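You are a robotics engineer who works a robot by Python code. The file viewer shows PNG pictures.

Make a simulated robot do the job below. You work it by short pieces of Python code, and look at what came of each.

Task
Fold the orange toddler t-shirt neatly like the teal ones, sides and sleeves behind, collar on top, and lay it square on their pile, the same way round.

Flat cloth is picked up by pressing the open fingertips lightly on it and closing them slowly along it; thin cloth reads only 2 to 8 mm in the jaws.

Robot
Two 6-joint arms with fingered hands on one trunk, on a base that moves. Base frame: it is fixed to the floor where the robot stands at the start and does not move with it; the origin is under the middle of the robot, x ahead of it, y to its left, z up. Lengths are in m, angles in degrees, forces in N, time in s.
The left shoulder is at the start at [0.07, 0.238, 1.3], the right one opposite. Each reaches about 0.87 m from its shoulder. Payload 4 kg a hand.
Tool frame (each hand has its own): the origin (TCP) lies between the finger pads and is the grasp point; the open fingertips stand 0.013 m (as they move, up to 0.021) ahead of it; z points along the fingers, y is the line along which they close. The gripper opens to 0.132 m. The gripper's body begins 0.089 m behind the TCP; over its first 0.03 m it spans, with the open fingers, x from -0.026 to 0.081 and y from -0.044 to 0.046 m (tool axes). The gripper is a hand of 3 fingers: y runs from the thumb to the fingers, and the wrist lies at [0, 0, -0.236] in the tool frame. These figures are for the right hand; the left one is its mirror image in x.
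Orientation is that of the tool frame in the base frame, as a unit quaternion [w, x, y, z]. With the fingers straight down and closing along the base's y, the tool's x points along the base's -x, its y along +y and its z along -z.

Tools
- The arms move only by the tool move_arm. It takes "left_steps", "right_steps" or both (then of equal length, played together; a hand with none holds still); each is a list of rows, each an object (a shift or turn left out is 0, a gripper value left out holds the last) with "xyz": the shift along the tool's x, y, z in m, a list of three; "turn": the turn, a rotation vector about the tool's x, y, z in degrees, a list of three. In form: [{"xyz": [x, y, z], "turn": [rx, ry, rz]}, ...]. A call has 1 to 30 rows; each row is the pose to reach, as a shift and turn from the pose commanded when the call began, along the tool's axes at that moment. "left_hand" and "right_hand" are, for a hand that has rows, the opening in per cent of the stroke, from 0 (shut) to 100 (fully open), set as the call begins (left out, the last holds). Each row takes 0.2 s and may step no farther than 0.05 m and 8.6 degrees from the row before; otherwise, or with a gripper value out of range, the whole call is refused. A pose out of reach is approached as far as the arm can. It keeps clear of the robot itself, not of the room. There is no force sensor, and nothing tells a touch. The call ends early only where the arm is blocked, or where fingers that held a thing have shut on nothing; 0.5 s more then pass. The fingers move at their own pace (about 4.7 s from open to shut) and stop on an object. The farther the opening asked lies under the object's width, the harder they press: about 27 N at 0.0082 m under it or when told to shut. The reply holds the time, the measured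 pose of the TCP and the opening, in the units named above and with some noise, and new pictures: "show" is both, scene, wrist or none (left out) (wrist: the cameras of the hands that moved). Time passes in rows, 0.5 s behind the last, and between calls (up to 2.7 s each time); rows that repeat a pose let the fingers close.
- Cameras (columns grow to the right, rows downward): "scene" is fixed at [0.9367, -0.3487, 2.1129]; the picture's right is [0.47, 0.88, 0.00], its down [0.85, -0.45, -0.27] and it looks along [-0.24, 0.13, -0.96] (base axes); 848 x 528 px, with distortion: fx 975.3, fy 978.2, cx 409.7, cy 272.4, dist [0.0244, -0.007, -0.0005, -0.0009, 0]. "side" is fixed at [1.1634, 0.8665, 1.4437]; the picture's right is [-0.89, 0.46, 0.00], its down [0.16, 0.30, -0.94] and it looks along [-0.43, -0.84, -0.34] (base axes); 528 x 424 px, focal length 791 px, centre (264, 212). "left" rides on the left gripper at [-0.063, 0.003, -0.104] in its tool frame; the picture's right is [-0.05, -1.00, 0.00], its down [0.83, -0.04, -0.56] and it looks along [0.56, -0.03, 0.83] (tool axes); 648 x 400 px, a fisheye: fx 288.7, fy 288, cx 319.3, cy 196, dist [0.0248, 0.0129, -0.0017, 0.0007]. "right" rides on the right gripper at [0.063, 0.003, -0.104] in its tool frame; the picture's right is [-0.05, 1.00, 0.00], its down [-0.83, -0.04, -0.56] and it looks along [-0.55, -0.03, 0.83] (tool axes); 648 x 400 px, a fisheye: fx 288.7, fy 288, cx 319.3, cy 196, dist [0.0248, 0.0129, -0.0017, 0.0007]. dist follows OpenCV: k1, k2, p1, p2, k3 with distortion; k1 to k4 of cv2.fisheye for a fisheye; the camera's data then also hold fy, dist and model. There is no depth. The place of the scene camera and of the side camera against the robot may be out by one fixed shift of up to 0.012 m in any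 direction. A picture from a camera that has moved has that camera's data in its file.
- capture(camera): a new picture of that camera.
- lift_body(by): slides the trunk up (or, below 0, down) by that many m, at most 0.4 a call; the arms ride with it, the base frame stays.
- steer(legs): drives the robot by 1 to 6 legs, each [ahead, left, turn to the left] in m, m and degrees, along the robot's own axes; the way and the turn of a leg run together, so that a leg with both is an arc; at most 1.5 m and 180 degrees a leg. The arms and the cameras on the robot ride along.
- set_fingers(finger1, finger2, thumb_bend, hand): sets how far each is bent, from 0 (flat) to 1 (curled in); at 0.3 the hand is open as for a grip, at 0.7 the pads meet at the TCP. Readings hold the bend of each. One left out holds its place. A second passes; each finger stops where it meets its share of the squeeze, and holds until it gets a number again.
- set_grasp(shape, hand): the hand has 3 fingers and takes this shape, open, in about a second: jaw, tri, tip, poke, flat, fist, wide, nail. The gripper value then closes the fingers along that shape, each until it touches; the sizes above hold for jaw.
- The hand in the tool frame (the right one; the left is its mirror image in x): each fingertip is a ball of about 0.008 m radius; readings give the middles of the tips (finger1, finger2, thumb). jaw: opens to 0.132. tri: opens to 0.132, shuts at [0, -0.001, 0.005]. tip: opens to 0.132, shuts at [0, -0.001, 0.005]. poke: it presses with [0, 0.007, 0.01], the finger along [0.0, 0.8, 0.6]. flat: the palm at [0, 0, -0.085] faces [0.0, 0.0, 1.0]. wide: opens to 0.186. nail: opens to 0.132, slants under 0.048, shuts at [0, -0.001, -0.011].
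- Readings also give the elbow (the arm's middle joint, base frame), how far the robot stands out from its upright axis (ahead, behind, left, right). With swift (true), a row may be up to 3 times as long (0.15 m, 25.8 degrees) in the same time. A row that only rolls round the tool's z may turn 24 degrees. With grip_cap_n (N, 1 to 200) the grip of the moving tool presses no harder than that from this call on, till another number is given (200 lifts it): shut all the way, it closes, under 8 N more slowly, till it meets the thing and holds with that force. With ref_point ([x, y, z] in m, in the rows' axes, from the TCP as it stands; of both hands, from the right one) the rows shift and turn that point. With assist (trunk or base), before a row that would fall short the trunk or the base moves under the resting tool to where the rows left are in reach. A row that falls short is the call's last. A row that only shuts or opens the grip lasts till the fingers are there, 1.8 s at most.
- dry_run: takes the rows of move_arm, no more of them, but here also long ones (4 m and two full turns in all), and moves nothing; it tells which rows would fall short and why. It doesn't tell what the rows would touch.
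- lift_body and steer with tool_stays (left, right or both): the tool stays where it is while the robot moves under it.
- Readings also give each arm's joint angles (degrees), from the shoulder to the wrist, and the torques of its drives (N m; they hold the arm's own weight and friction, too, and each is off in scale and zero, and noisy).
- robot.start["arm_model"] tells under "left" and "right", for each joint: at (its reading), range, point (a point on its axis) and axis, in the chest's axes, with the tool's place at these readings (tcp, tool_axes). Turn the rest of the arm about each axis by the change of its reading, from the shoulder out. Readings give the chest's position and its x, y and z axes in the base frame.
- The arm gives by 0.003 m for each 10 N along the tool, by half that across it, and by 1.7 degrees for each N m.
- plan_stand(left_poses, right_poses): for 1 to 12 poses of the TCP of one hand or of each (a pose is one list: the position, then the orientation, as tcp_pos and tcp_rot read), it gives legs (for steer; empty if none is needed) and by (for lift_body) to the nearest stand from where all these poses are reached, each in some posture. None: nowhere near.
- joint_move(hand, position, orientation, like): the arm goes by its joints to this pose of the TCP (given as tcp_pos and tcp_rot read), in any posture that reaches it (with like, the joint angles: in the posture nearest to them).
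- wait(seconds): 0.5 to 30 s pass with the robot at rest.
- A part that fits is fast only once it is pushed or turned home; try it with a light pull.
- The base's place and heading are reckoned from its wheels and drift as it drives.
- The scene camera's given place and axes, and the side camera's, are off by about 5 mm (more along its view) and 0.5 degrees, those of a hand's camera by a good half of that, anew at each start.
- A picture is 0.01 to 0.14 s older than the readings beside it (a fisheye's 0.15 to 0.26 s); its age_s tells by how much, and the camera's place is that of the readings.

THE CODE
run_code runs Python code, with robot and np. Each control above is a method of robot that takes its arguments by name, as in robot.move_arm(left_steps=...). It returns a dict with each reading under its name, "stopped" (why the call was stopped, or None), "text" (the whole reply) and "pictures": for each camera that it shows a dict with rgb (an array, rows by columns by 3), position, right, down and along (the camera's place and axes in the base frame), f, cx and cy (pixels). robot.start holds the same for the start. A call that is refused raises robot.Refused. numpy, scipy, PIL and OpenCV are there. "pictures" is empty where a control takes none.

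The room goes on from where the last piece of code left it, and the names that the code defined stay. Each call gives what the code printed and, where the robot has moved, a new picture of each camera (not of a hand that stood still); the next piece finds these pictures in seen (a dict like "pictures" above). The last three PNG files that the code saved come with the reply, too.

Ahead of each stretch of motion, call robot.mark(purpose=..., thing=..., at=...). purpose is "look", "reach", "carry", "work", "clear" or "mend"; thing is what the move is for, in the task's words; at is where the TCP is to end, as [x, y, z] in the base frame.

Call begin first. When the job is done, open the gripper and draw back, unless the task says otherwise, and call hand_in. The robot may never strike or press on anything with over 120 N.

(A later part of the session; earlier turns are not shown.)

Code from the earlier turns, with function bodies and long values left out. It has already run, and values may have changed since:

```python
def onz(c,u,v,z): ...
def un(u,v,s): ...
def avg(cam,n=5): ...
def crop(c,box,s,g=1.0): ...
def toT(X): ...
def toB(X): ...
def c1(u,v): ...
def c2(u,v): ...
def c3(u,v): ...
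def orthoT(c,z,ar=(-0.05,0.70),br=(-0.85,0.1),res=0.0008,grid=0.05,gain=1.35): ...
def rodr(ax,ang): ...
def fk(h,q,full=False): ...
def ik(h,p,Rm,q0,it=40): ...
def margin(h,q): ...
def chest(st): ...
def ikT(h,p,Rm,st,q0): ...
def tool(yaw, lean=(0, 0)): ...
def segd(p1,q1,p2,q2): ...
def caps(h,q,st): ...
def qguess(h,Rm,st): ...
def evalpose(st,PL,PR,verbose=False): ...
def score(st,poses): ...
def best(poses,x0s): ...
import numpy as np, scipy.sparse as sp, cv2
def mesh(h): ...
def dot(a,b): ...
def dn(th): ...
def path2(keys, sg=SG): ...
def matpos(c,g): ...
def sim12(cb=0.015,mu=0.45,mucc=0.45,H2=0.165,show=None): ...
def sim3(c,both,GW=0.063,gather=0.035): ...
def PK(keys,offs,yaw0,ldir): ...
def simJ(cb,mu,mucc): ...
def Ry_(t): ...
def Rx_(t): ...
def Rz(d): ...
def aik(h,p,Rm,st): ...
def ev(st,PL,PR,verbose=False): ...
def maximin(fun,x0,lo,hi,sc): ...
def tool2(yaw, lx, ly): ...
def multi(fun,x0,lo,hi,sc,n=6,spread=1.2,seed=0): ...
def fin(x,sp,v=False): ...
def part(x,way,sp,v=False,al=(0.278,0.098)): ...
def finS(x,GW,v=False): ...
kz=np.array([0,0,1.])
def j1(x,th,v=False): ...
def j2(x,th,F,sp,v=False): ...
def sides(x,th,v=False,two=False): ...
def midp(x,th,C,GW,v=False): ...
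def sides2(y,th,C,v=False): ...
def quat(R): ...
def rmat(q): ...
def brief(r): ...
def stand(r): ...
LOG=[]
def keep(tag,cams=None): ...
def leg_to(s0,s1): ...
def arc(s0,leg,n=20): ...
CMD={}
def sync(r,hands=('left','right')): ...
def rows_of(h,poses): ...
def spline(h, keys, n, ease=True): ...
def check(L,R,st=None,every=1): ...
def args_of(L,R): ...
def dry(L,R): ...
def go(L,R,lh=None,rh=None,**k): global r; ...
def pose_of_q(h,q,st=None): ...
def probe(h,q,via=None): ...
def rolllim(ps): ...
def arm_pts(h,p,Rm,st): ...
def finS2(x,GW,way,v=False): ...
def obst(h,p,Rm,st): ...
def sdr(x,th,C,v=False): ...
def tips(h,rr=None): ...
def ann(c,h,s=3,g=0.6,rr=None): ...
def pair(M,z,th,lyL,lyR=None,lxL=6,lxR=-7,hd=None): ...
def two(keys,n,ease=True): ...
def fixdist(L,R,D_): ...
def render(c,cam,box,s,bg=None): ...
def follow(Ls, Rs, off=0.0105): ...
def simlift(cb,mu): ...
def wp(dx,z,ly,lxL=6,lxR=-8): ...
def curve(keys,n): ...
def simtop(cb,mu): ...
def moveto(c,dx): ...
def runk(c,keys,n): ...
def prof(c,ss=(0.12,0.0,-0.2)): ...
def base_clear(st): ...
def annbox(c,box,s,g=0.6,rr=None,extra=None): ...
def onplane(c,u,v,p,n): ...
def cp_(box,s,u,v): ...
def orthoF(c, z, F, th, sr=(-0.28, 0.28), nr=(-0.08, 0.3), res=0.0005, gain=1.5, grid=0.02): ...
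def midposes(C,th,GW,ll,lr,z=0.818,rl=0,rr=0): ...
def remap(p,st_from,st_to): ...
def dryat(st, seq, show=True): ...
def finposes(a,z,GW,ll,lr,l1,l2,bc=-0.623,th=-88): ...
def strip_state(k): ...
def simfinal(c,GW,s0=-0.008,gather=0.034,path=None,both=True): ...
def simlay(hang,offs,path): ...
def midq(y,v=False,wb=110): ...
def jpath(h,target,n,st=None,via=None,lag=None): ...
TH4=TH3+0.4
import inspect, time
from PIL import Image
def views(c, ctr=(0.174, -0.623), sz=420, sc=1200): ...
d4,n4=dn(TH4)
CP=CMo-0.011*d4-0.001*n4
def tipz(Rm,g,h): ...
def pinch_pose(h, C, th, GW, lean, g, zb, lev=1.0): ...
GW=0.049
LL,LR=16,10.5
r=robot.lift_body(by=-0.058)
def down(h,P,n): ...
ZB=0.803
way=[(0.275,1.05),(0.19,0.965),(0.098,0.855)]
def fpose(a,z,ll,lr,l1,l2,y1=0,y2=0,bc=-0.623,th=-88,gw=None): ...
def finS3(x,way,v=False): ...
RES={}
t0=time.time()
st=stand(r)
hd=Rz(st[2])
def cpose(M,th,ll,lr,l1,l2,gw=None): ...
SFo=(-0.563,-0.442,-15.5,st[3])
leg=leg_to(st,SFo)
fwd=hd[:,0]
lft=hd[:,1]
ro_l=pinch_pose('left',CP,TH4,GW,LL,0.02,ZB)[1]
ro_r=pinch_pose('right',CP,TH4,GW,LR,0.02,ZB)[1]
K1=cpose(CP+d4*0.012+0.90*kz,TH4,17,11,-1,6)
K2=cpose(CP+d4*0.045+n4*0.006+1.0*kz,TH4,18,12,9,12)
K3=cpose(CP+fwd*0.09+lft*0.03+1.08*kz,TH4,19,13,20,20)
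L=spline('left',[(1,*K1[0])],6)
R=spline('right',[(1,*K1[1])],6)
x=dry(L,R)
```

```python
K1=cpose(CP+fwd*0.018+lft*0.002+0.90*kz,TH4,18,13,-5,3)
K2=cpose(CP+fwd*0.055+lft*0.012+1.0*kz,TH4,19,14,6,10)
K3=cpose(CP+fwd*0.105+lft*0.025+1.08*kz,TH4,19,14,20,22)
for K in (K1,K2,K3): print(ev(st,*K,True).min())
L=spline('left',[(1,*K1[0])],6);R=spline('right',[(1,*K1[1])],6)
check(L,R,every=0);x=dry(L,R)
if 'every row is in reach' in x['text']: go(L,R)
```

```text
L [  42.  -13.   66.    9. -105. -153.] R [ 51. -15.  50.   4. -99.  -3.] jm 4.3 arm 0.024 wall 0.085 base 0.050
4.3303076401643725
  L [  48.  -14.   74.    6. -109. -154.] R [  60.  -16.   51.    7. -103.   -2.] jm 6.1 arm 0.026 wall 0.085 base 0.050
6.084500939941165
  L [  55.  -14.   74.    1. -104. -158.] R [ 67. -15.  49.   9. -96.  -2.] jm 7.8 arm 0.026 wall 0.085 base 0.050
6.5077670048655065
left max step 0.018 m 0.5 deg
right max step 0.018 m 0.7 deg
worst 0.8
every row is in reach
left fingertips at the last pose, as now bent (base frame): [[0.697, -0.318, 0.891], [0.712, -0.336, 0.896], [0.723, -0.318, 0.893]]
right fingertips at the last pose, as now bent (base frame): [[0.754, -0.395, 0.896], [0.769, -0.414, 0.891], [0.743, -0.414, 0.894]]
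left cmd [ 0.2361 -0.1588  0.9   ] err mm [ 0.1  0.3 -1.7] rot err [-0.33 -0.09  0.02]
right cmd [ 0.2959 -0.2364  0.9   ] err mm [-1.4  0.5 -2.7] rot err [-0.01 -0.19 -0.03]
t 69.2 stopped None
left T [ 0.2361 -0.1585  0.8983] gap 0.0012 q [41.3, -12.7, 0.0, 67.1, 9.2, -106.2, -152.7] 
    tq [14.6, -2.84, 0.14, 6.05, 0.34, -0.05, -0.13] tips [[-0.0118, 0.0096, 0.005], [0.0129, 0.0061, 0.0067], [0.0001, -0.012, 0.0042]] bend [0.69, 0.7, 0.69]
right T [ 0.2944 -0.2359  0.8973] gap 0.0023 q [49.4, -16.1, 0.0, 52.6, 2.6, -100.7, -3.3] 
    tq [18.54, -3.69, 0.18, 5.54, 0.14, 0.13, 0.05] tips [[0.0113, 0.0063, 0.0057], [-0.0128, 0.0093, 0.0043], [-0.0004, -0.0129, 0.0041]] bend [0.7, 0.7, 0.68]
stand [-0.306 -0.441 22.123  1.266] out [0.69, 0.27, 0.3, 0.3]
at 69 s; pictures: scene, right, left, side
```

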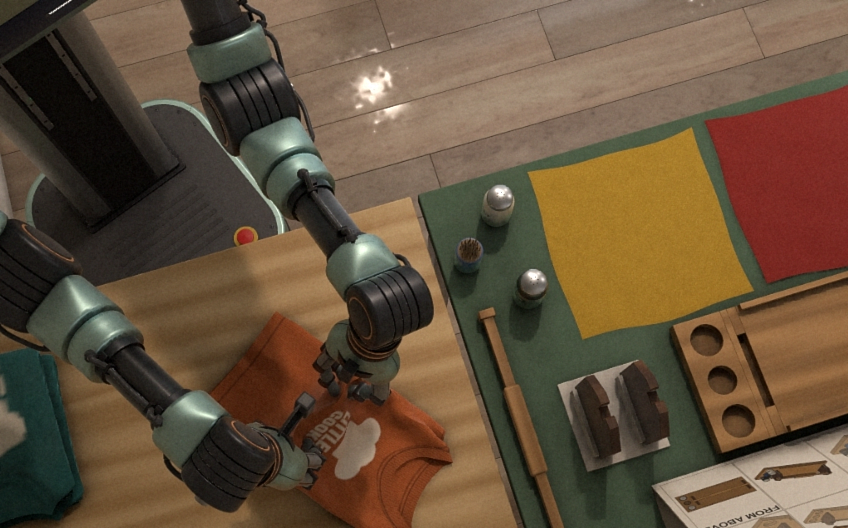

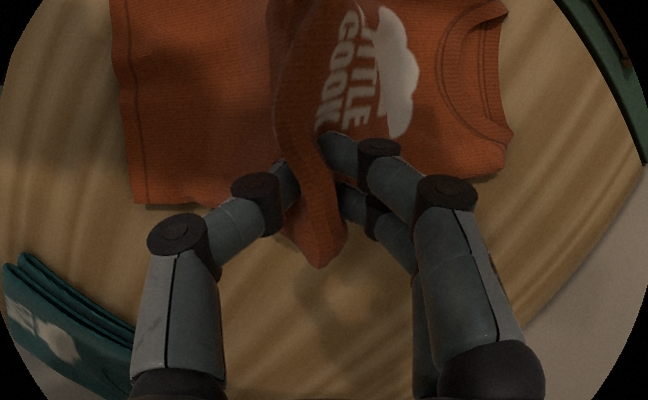

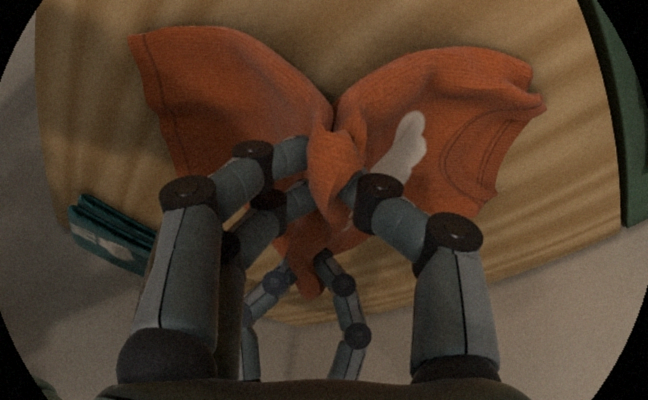

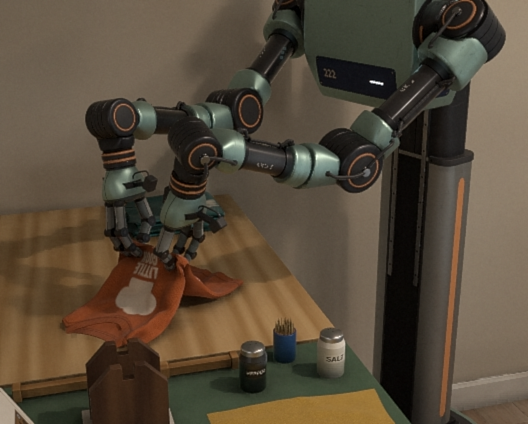

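```python
keep('lift2a')
cL,_=avg('left',5);cR,_=avg('right',5);cD,_=avg('side',6);cS,_=avg('scene',4)
Image.fromarray(np.vstack([crop(cL,(110,10,560,320),3,0.6),crop(cR,(90,0,540,290),3,0.5)])).save('n5_hands.png')
Image.fromarray(crop(cD,(40,210,280,360),6,0.7)).save('n5_side.png')
Image.fromarray(crop(cS,(170,270,490,528),4,0.7)).save('n5_scene.png')
```

```text
at 69 s; pictures: n5_hands.png, n5_side.png, n5_scene.png
```

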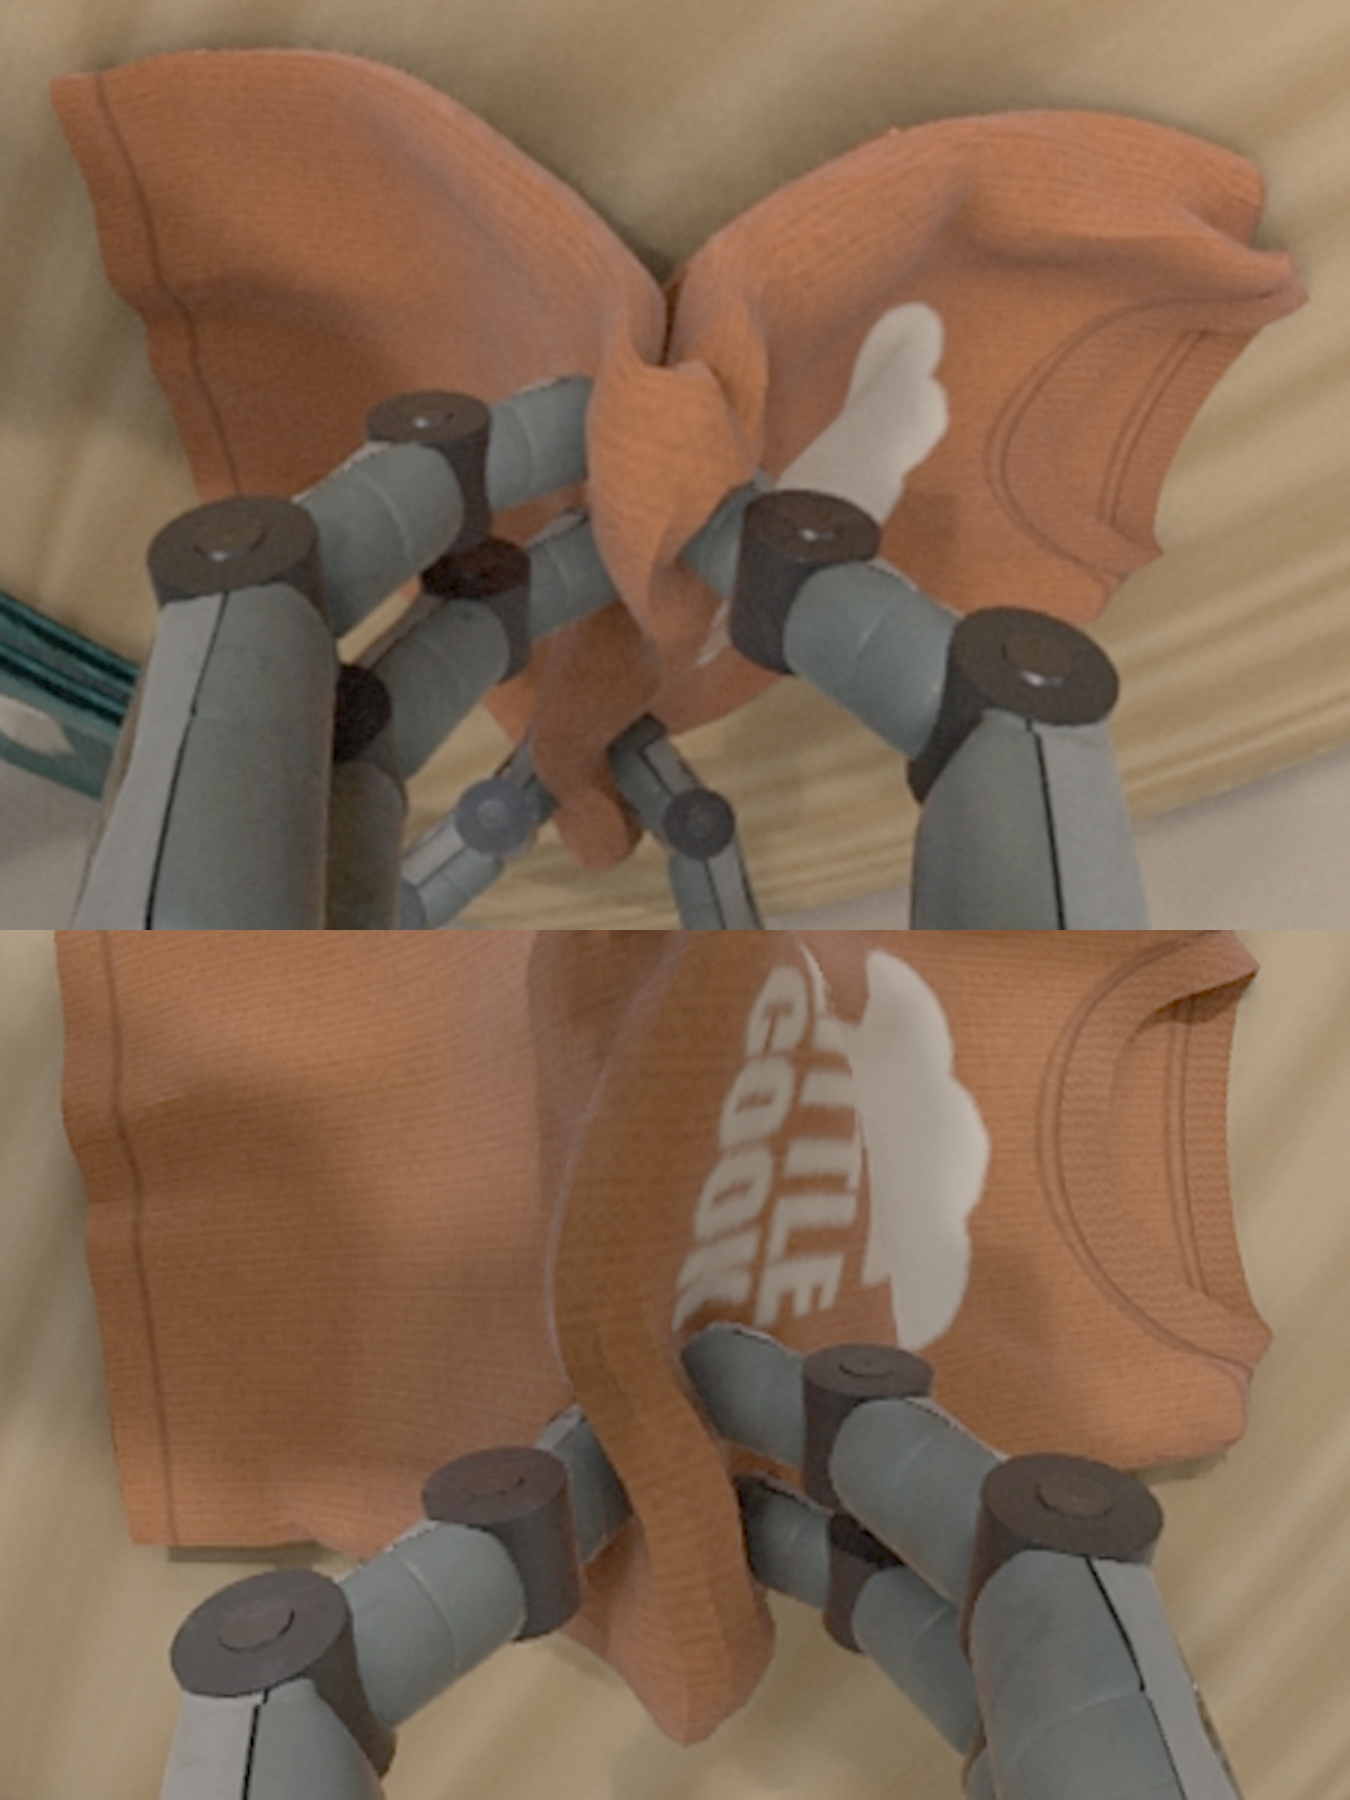

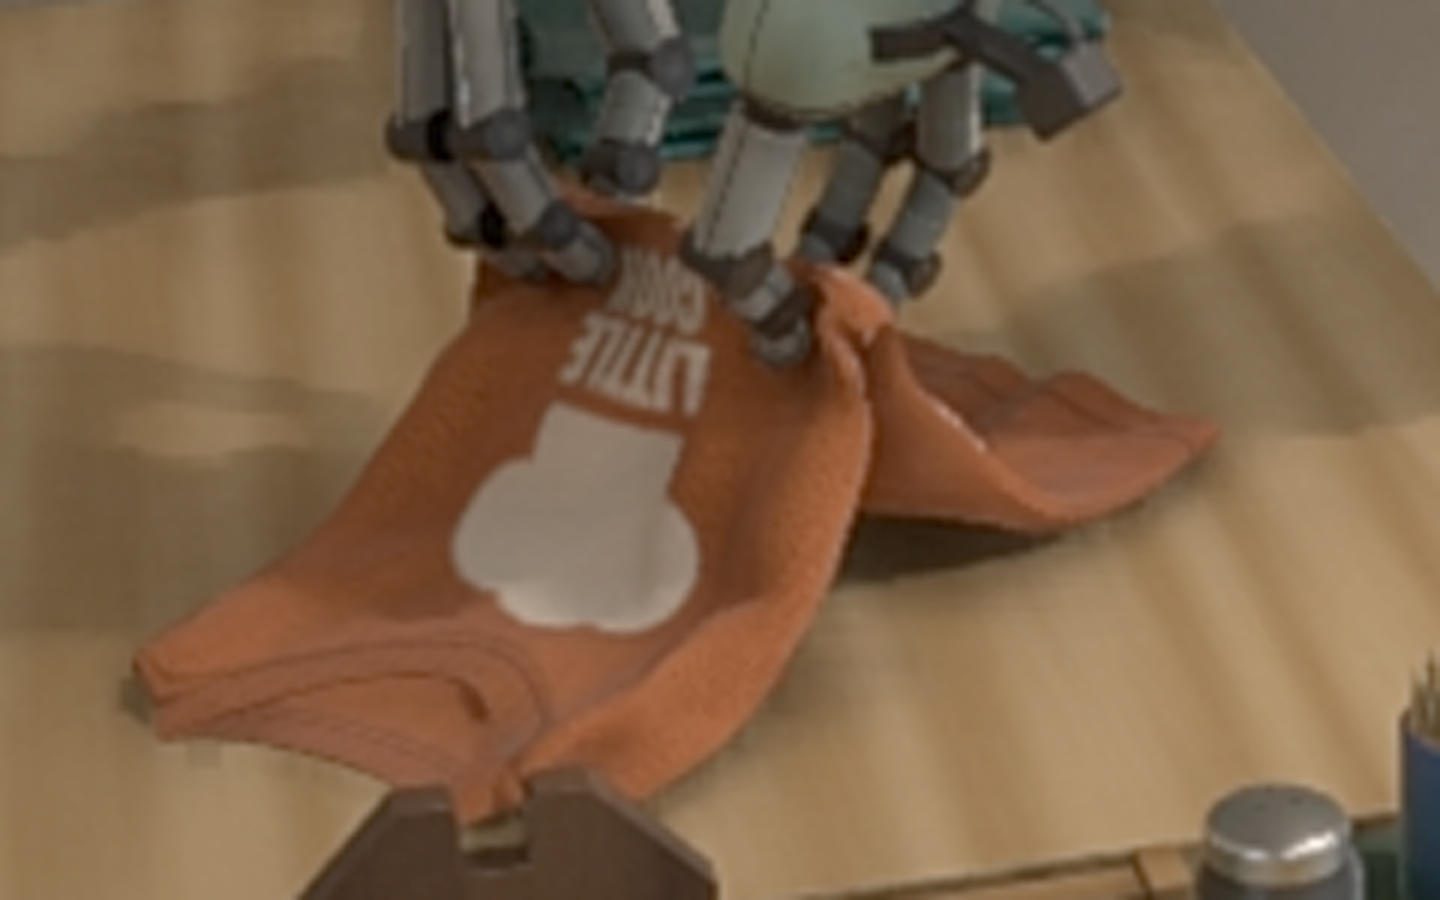

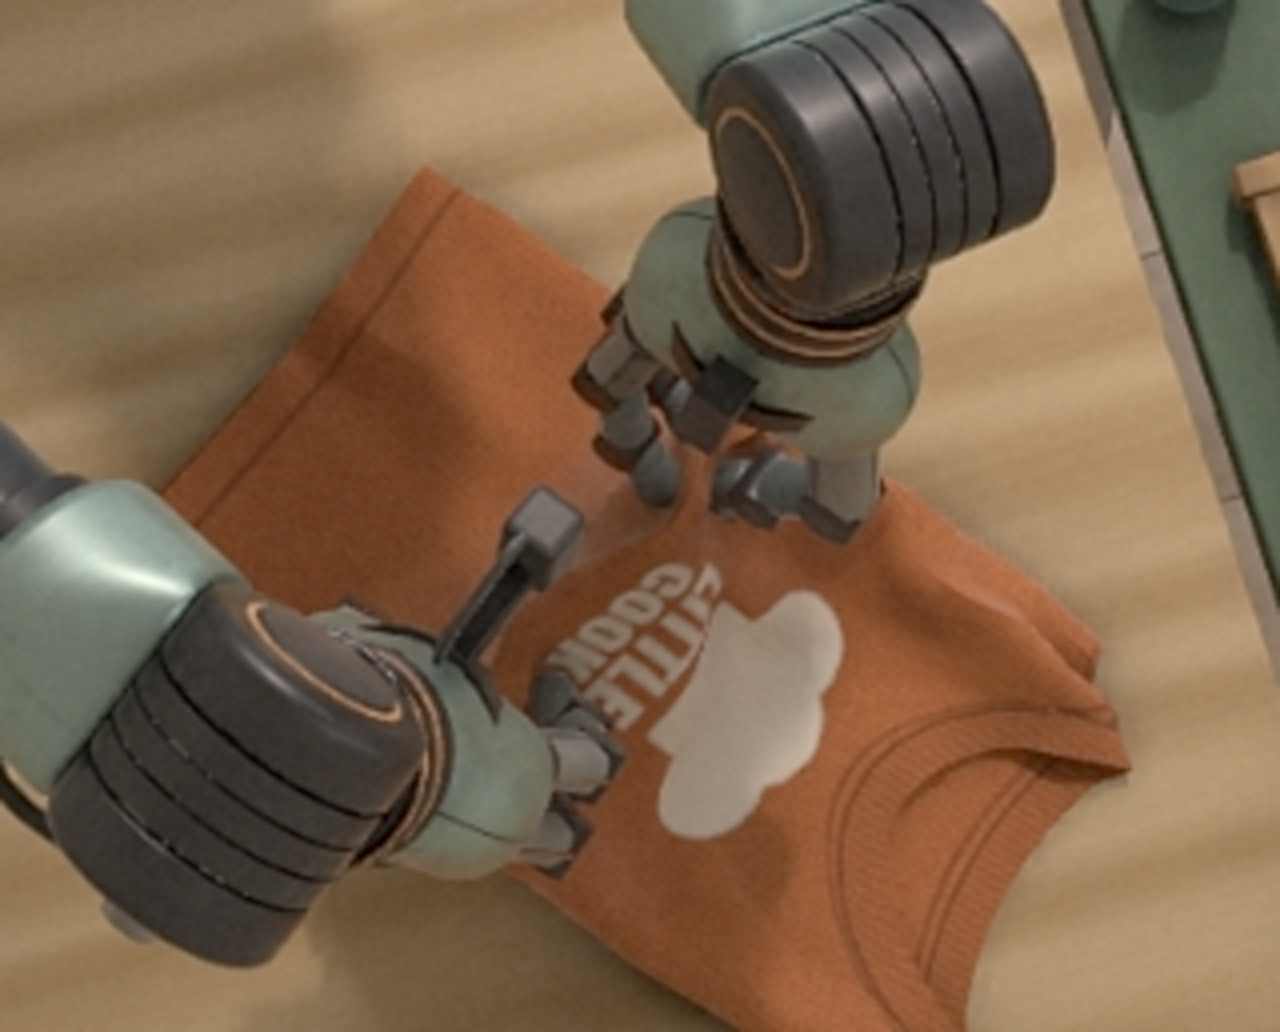

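```python
GW=0.0515
K2=cpose(CP+fwd*0.055+lft*0.012+1.0*kz,TH4,18,13,6,10)
K3=cpose(CP+fwd*0.105+lft*0.025+1.08*kz,TH4,18,13,20,22)
L=spline('left',[(0.53,*K2[0]),(1,*K3[0])],11);R=spline('right',[(0.53,*K2[1]),(1,*K3[1])],11)
check(L,R,every=0);x=dry(L,R)
if 'every row is in reach' in x['text']: go(L,R)
```

```text
left max step 0.024 m 3.2 deg
right max step 0.024 m 2.7 deg
worst 4.4
every row is in reach
left fingertips at the last pose, as now bent (base frame): [[0.782, -0.274, 1.067], [0.794, -0.295, 1.074], [0.804, -0.276, 1.079]]
right fingertips at the last pose, as now bent (base frame): [[0.837, -0.358, 1.078], [0.851, -0.377, 1.075], [0.827, -0.376, 1.07]]
left cmd [ 0.3065 -0.1027  1.08  ] err mm [ 0.6  0.8 -1.1] rot err [ 0.03 -0.2   0.17]
right cmd [ 0.3693 -0.1843  1.08  ] err mm [-1.   0.9 -1.6] rot err [ 0.27 -0.41  0.19]
t 72.0 stopped None
left T [ 0.3071 -0.1019  1.0789] gap 0.0009 q [54.4, -14.1, 0.0, 76.1, -0.2, -105.6, -158.2] 
    tq [16.02, -2.36, 0.42, 5.7, -0.12, 0.28, -0.12] tips [[-0.0123, 0.0088, 0.0042], [0.0129, 0.0061, 0.0067], [-0.0001, -0.0118, 0.0048]] bend [0.7, 0.7, 0.69]
right T [ 0.3683 -0.1834  1.0784] gap 0.0026 q [66.3, -16.2, 0.0, 51.9, 6.9, -97.5, -2.0] 
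    tq [19.52, -1.83, 0.29, 5.77, 0.05, 0.4, 0.02] tips [[0.0119, 0.0067, 0.0066], [-0.0128, 0.0093, 0.0043], [-0.0004, -0.0129, 0.0041]] bend [0.7, 0.7, 0.68]
stand [-0.306 -0.441 22.123  1.266] out [0.76, 0.27, 0.3, 0.31]
at 72 s; pictures: scene, right, left, side
```

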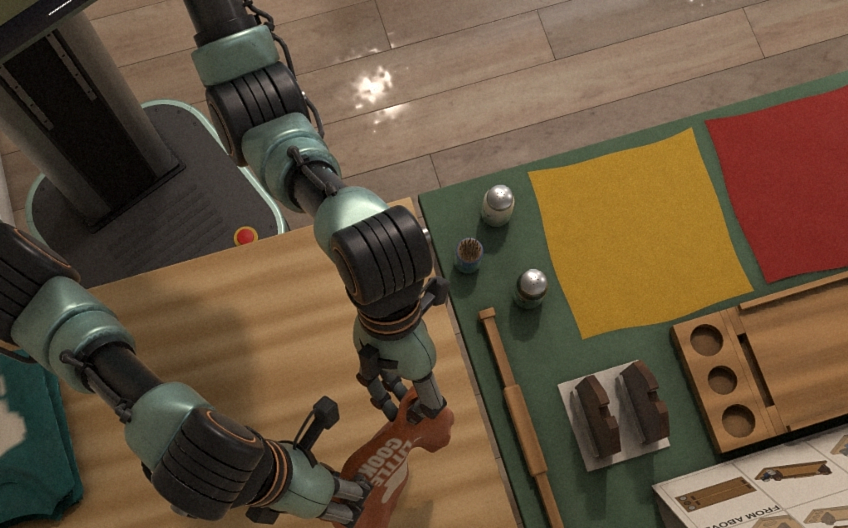

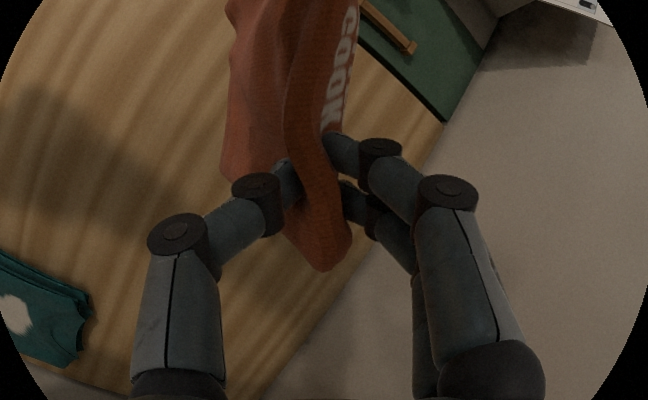

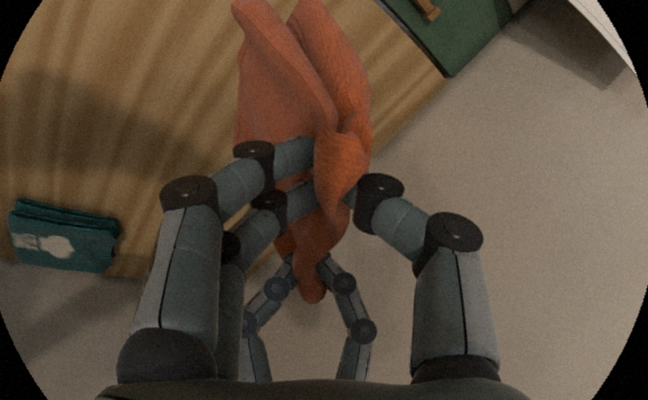

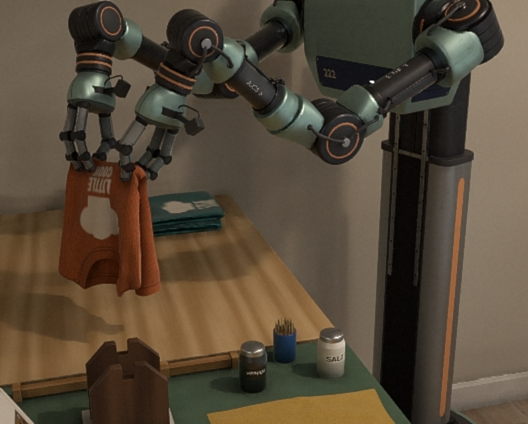

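```python
keep('hang2')
cL,_=avg('left',5);cR,_=avg('right',5);cD,_=avg('side',6);cS,_=avg('scene',4)
Image.fromarray(np.hstack([crop(cL,(190,0,420,320),3,0.6),crop(cR,(190,0,420,320),3,0.5)])).save('n6_hands.png')
Image.fromarray(annbox(cD,(30,130,210,320),6,0.7)).save('n6_side.png')
Image.fromarray(annbox(cS,(280,340,500,528),5,0.7)).save('n6_scene.png')
```

```text
at 74 s; pictures: n6_hands.png, n6_side.png, n6_scene.png
```

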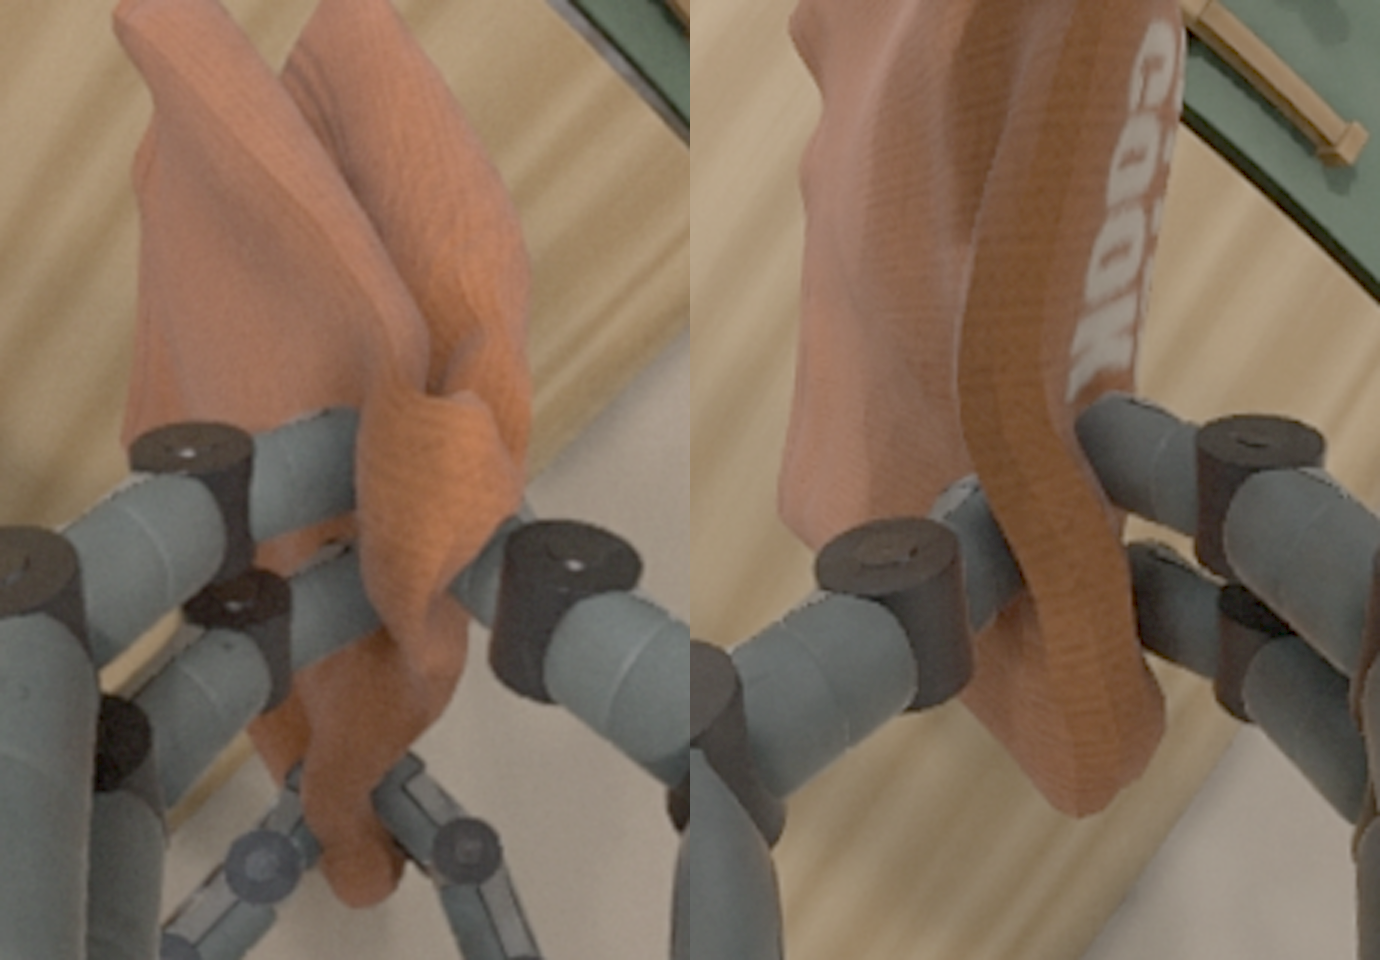

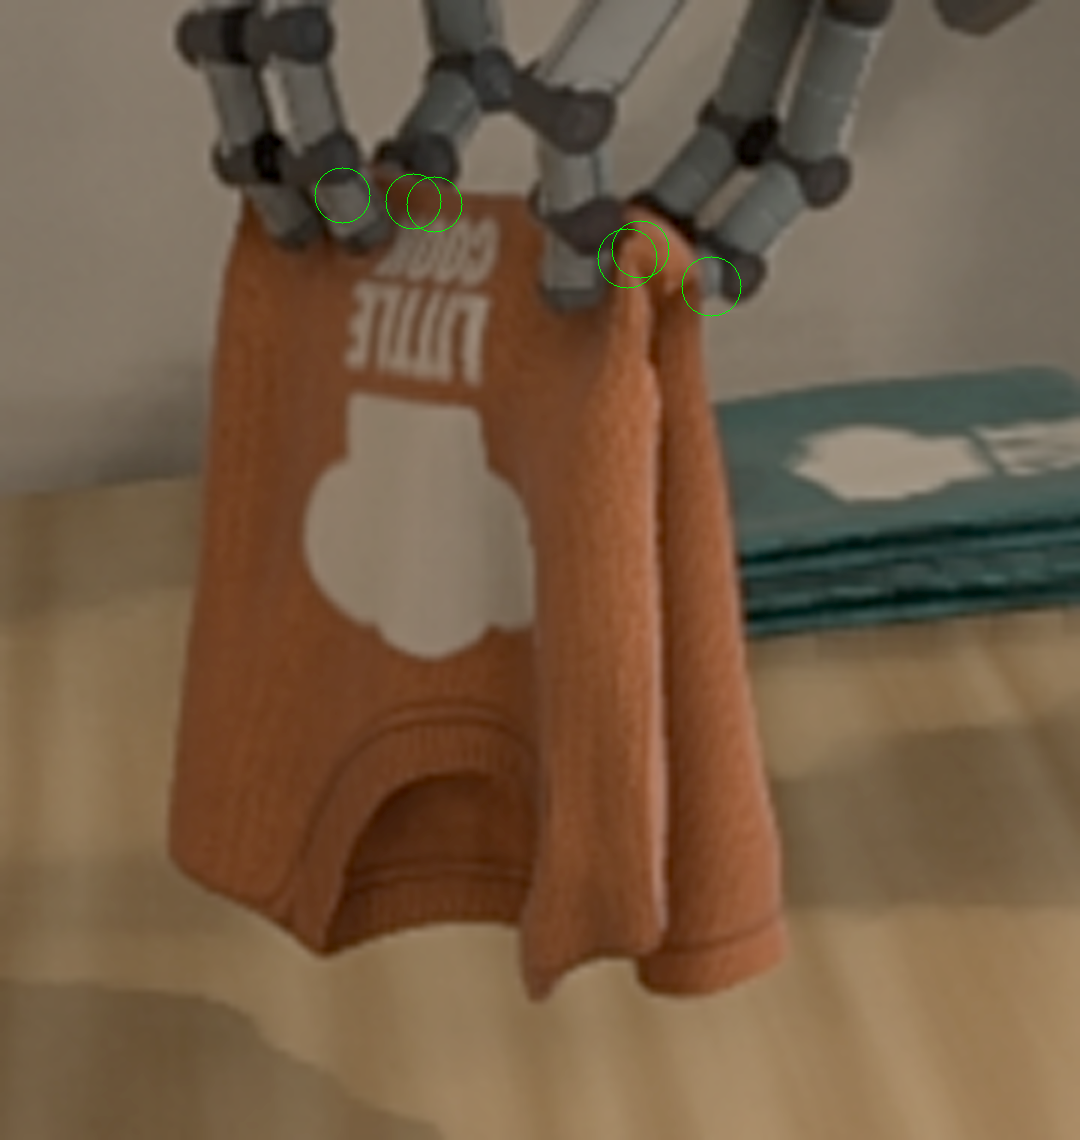

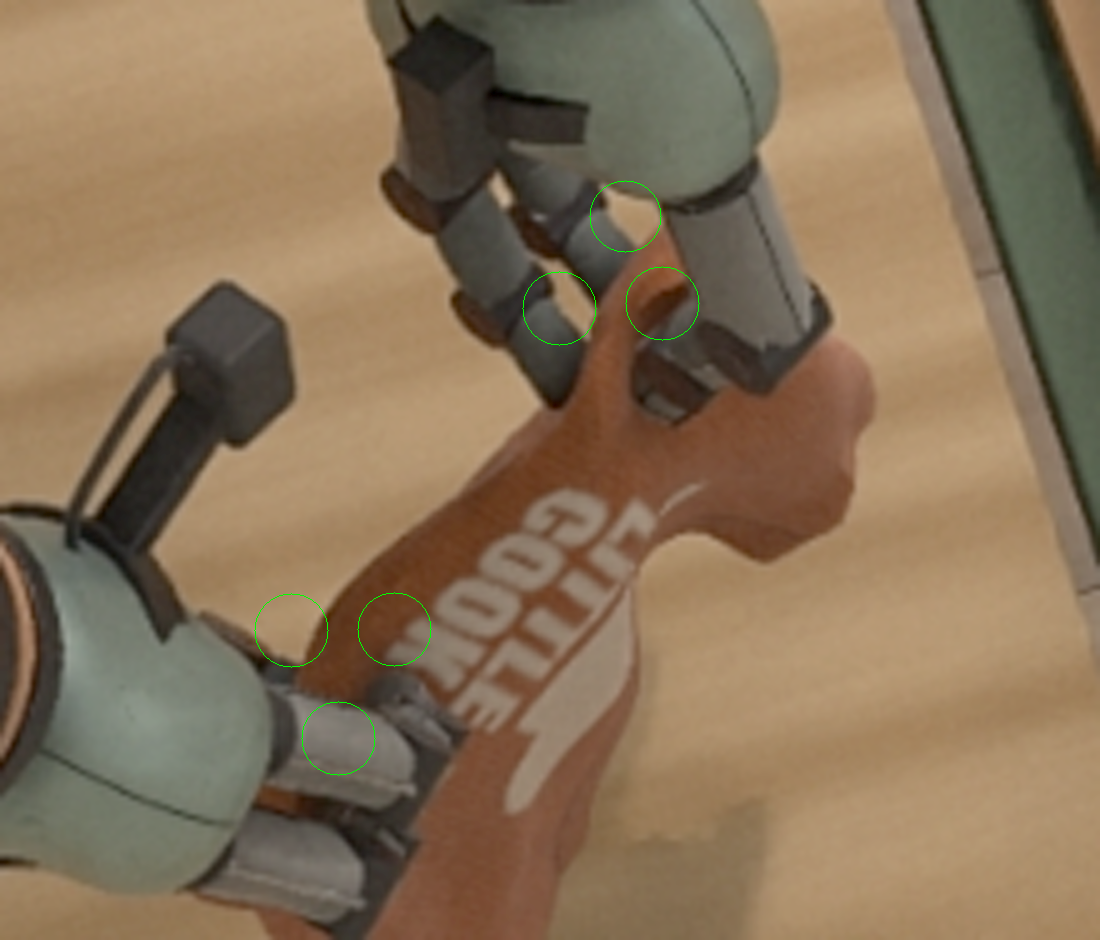

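```python
st=stand(r)
def layopt(S,lmin=12,n=1,way=way):
    x0=[19,3,45,60,0,0, 18,3,25,40,0,0, 22,5,lmin,max(lmin,18),0,0]
    lo=[5,-5,10,10,-8,-8]*2+[5,-5,lmin,lmin,-8,-8];hi=[26,20,65,65,8,8]*3
    f=lambda y:np.concatenate([ev(S,*fpose(a,z,*y[6*i:6*i+6])) for i,(a,z) in enumerate(way)])
    return multi(f,x0,lo,hi,[3,3,5,5,3,3]*3,n=n)
for a_ in (-0.55,-0.575):
  for b_ in (-0.435,-0.45,-0.465):
    row=[]
    for h_ in (-9,-12,-15,-18):
        S=(a_,b_,h_,st[3]);s,y=layopt(S)
        e=ev(S,remap(CMD['left'],st,S),remap(CMD['right'],st,S))
        row.append('%4.1f/w%.3f/b%.3f'%(s,e[-1]/200,base_clear(S)))
    print(a_,b_,'  '.join(row))
for e in LOG: print(e['tag'],np.round(stand(e['r']),3))
```

```text
-0.55 -0.435 -2.2/w0.040/b0.085   0.9/w0.038/b0.077   4.3/w0.037/b0.070   1.4/w0.006/b0.064
-0.55 -0.45 -0.9/w0.025/b0.070   2.4/w0.023/b0.062   4.5/w0.022/b0.055   1.2/w-0.009/b0.049
-0.55 -0.465  0.5/w0.010/b0.055   1.7/w0.008/b0.047   1.5/w0.007/b0.040   0.8/w-0.024/b0.034
-0.575 -0.435  2.7/w0.040/b0.085   1.9/w0.038/b0.077  -5.7/w0.037/b0.070  -13.4/w0.006/b0.064
-0.575 -0.45  3.3/w0.025/b0.070   1.7/w0.023/b0.062  -5.9/w0.022/b0.055  -13.5/w-0.009/b0.049
-0.575 -0.465  1.9/w0.010/b0.055   1.4/w0.008/b0.047  -6.2/w0.007/b0.040  -13.9/w-0.024/b0.034
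after jm [-0.523  0.017 11.223  1.363]
at stand1 [ -0.294  -0.094 -16.077   1.363]
hover1 [ -0.294  -0.094 -16.077   1.363]
touch1 [ -0.294  -0.094 -16.077   1.364]
pinch1 [ -0.294  -0.094 -16.077   1.363]
lift1a [ -0.294  -0.094 -16.077   1.363]
top1 [ -0.294  -0.094 -16.077   1.363]
top2 [ -0.162   0.38  -56.077   1.363]
reversal [ -0.161   0.381 -56.077   1.323]
half back [ -0.161   0.381 -56.077   1.323]
laid [ -0.161   0.381 -56.077   1.323]
released1 [ -0.161   0.381 -56.077   1.323]
stand3 [-0.306 -0.441 22.123  1.323]
touch2 [-0.306 -0.441 22.123  1.266]
pinch2 [-0.306 -0.441 22.123  1.266]
lift2a [-0.306 -0.441 22.123  1.266]
hang2 [-0.306 -0.441 22.123  1.266]
at 74 s; pictures: none, as the robot has not moved
```

```python
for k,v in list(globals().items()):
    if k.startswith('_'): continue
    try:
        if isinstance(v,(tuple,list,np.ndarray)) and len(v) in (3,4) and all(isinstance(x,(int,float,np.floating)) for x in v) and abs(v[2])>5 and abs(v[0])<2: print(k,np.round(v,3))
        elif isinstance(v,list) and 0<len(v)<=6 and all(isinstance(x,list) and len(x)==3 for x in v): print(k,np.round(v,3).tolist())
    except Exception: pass
for e in LOG:
    if e['tag'] in ('at stand1','stand3','top2'): print(e['tag'],e['r']['text'][:400])
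```

```text
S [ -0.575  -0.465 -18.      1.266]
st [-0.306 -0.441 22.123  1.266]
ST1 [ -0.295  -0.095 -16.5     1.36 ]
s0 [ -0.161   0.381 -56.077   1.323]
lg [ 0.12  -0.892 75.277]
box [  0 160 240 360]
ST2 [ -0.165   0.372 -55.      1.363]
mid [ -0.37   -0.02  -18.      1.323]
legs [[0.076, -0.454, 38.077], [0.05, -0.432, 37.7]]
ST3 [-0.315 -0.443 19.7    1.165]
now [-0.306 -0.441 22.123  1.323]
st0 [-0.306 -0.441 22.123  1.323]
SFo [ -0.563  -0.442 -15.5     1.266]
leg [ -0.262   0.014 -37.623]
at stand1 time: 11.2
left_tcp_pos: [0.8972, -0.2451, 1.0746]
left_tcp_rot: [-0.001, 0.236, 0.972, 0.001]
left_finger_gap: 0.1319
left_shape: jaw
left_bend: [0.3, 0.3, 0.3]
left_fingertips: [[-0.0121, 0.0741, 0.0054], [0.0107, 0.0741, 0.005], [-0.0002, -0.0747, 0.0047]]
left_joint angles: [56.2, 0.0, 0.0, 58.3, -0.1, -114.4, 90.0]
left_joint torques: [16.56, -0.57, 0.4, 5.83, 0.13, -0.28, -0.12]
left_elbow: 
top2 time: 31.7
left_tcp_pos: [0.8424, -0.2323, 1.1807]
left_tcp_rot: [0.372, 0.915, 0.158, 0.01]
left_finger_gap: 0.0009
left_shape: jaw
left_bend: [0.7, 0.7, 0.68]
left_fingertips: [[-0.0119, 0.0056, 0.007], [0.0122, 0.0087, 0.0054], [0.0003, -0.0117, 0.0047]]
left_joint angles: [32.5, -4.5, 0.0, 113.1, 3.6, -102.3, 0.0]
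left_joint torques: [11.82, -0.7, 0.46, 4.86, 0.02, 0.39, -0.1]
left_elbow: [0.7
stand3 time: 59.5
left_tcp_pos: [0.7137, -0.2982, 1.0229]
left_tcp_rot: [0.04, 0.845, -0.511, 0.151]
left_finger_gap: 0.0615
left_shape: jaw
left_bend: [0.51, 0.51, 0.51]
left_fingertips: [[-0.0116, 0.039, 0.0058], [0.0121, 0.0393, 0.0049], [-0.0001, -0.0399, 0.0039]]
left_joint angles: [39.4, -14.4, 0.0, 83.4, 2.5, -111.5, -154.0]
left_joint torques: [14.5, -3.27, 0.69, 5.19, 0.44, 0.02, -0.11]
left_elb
at 74 s; pictures: none, as the robot has not moved
```

```python
SFo=(-0.565,-0.437,-14.0,st[3]);leg=leg_to(st,SFo);print(leg)
for s in arc(st,leg,6):
    S=(s[0]+0.013,s[1]-0.006,s[2],s[3]);pl,pr=remap(CMD['left'],st,S),remap(CMD['right'],st,S)
    print(np.round(S,3),((pl[0]+pr[0])/2).round(3),round(base_clear(S),3),round(ev(S,pl,pr)[-1]/200,3))
robot.mark(purpose='carry',thing='orange toddler t-shirt',at=toB([0.085,-0.617,0.858]).tolist())
old=dict(CMD);r=robot.steer(legs=[leg]);print(r['stopped']);sync(r);brief(r)
```

```text
[-0.2626735773819058, 0.02274288926864324, -36.1225119032535]
[-0.335 -0.458 16.102  1.266] [ 0.336 -0.229  1.08 ] 0.045 0.053
[-0.379 -0.464 10.082  1.266] [ 0.313 -0.307  1.08 ] 0.053 0.034
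[-0.423 -0.466  4.061  1.266] [ 0.281 -0.382  1.08 ] 0.069 0.022
[-0.467 -0.463 -1.959  1.266] [ 0.242 -0.454  1.08 ] 0.078 0.017
[-0.51  -0.455 -7.98   1.266] [ 0.196 -0.52   1.08 ] 0.068 0.02
[ -0.552  -0.443 -14.      1.266] [ 0.143 -0.582  1.08 ] 0.065 0.03
None
t 76.6 stopped None
left T [ 0.127  -0.5443  1.0782] gap 0.0009 q [54.2, -14.2, 0.0, 76.3, -0.3, -105.6, -158.2] 
    tq [16.67, -1.81, 0.06, 5.1, 0.07, 0.27, -0.1] tips [[-0.0125, 0.0095, 0.0053], [0.0129, 0.0061, 0.0067], [-0.0001, -0.0118, 0.0048]] bend [0.69, 0.7, 0.69]
right T [ 0.1255 -0.6464  1.0781] gap 0.0026 q [66.0, -16.1, 0.0, 52.3, 7.1, -97.5, -2.1] 
    tq [20.34, -0.96, 0.25, 5.43, 0.14, 0.44, 0.02] tips [[0.0119, 0.007, 0.0064], [-0.0128, 0.0093, 0.0043], [-0.0004, -0.0129, 0.0041]] bend [0.7, 0.7, 0.67]
stand [ -0.566  -0.431 -15.877   1.266] out [0.76, 0.27, 0.3, 0.3]
at 77 s; pictures: scene, right, left, side
```

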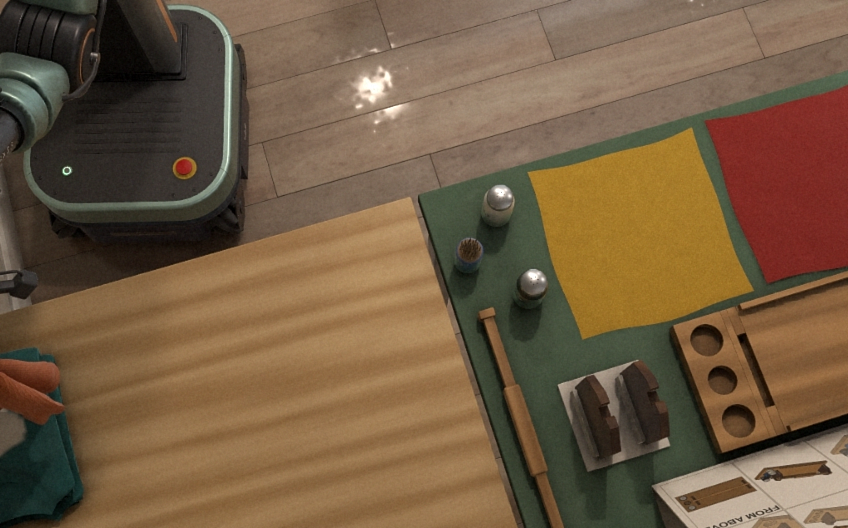

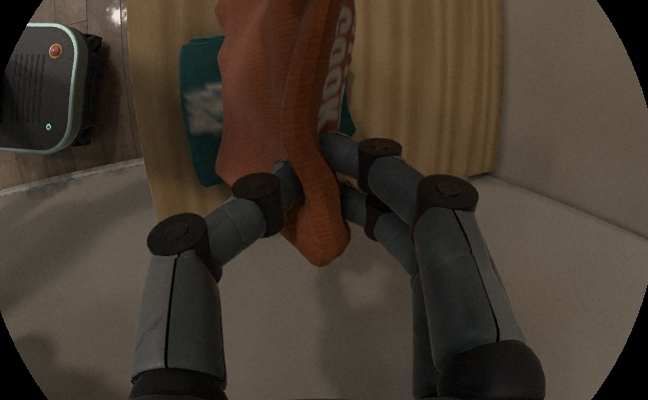

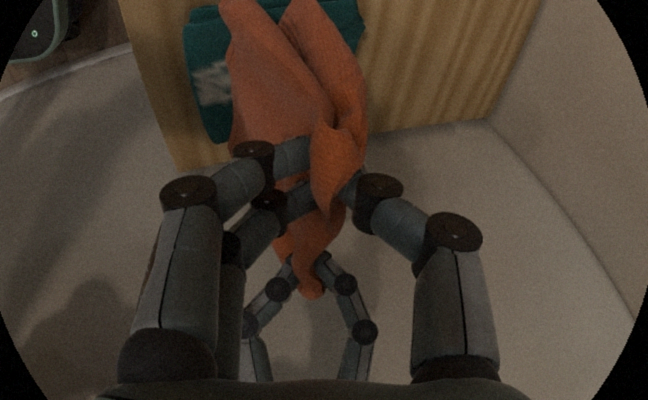

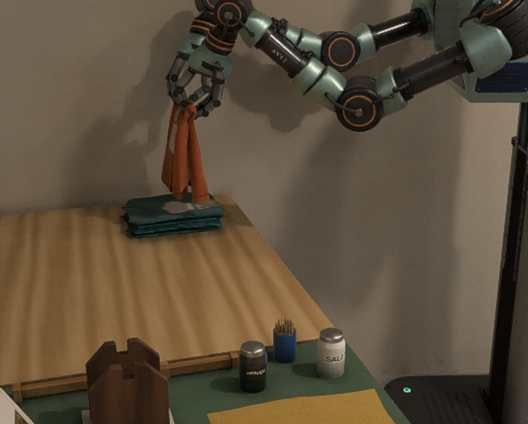

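```python
keep('stand4')
r=robot.wait(seconds=0.5) if False else r
cL,_=avg('left',8);cR,_=avg('right',8);cD,_=avg('side',6);cS,_=avg('scene',4)
PIC4=dict(L=cL,R=cR,D=cD,S=cS)
ar=(-0.03,0.36);br=(-0.83,-0.46)
A=orthoT(cL,0.832,ar,br,0.0005,0.02,1.8);B=orthoT(cR,0.832,ar,br,0.0005,0.02,2.0)
Image.fromarray(np.hstack([A,B])).save('n7_pile.png')
A=orthoT(cL,0.801,(-0.05,0.72),(-0.86,-0.4),0.0008,0.05,1.8);B=orthoT(cR,0.801,(-0.05,0.72),(-0.86,-0.4),0.0008,0.05,2.0)
Image.fromarray(np.hstack([A,B])).save('n7_table.png')
Image.fromarray(annbox(cD,(100,60,260,250),6,0.7)).save('n7_side.png')
```

```text
at 78 s; pictures: n7_pile.png, n7_table.png, n7_side.png
```

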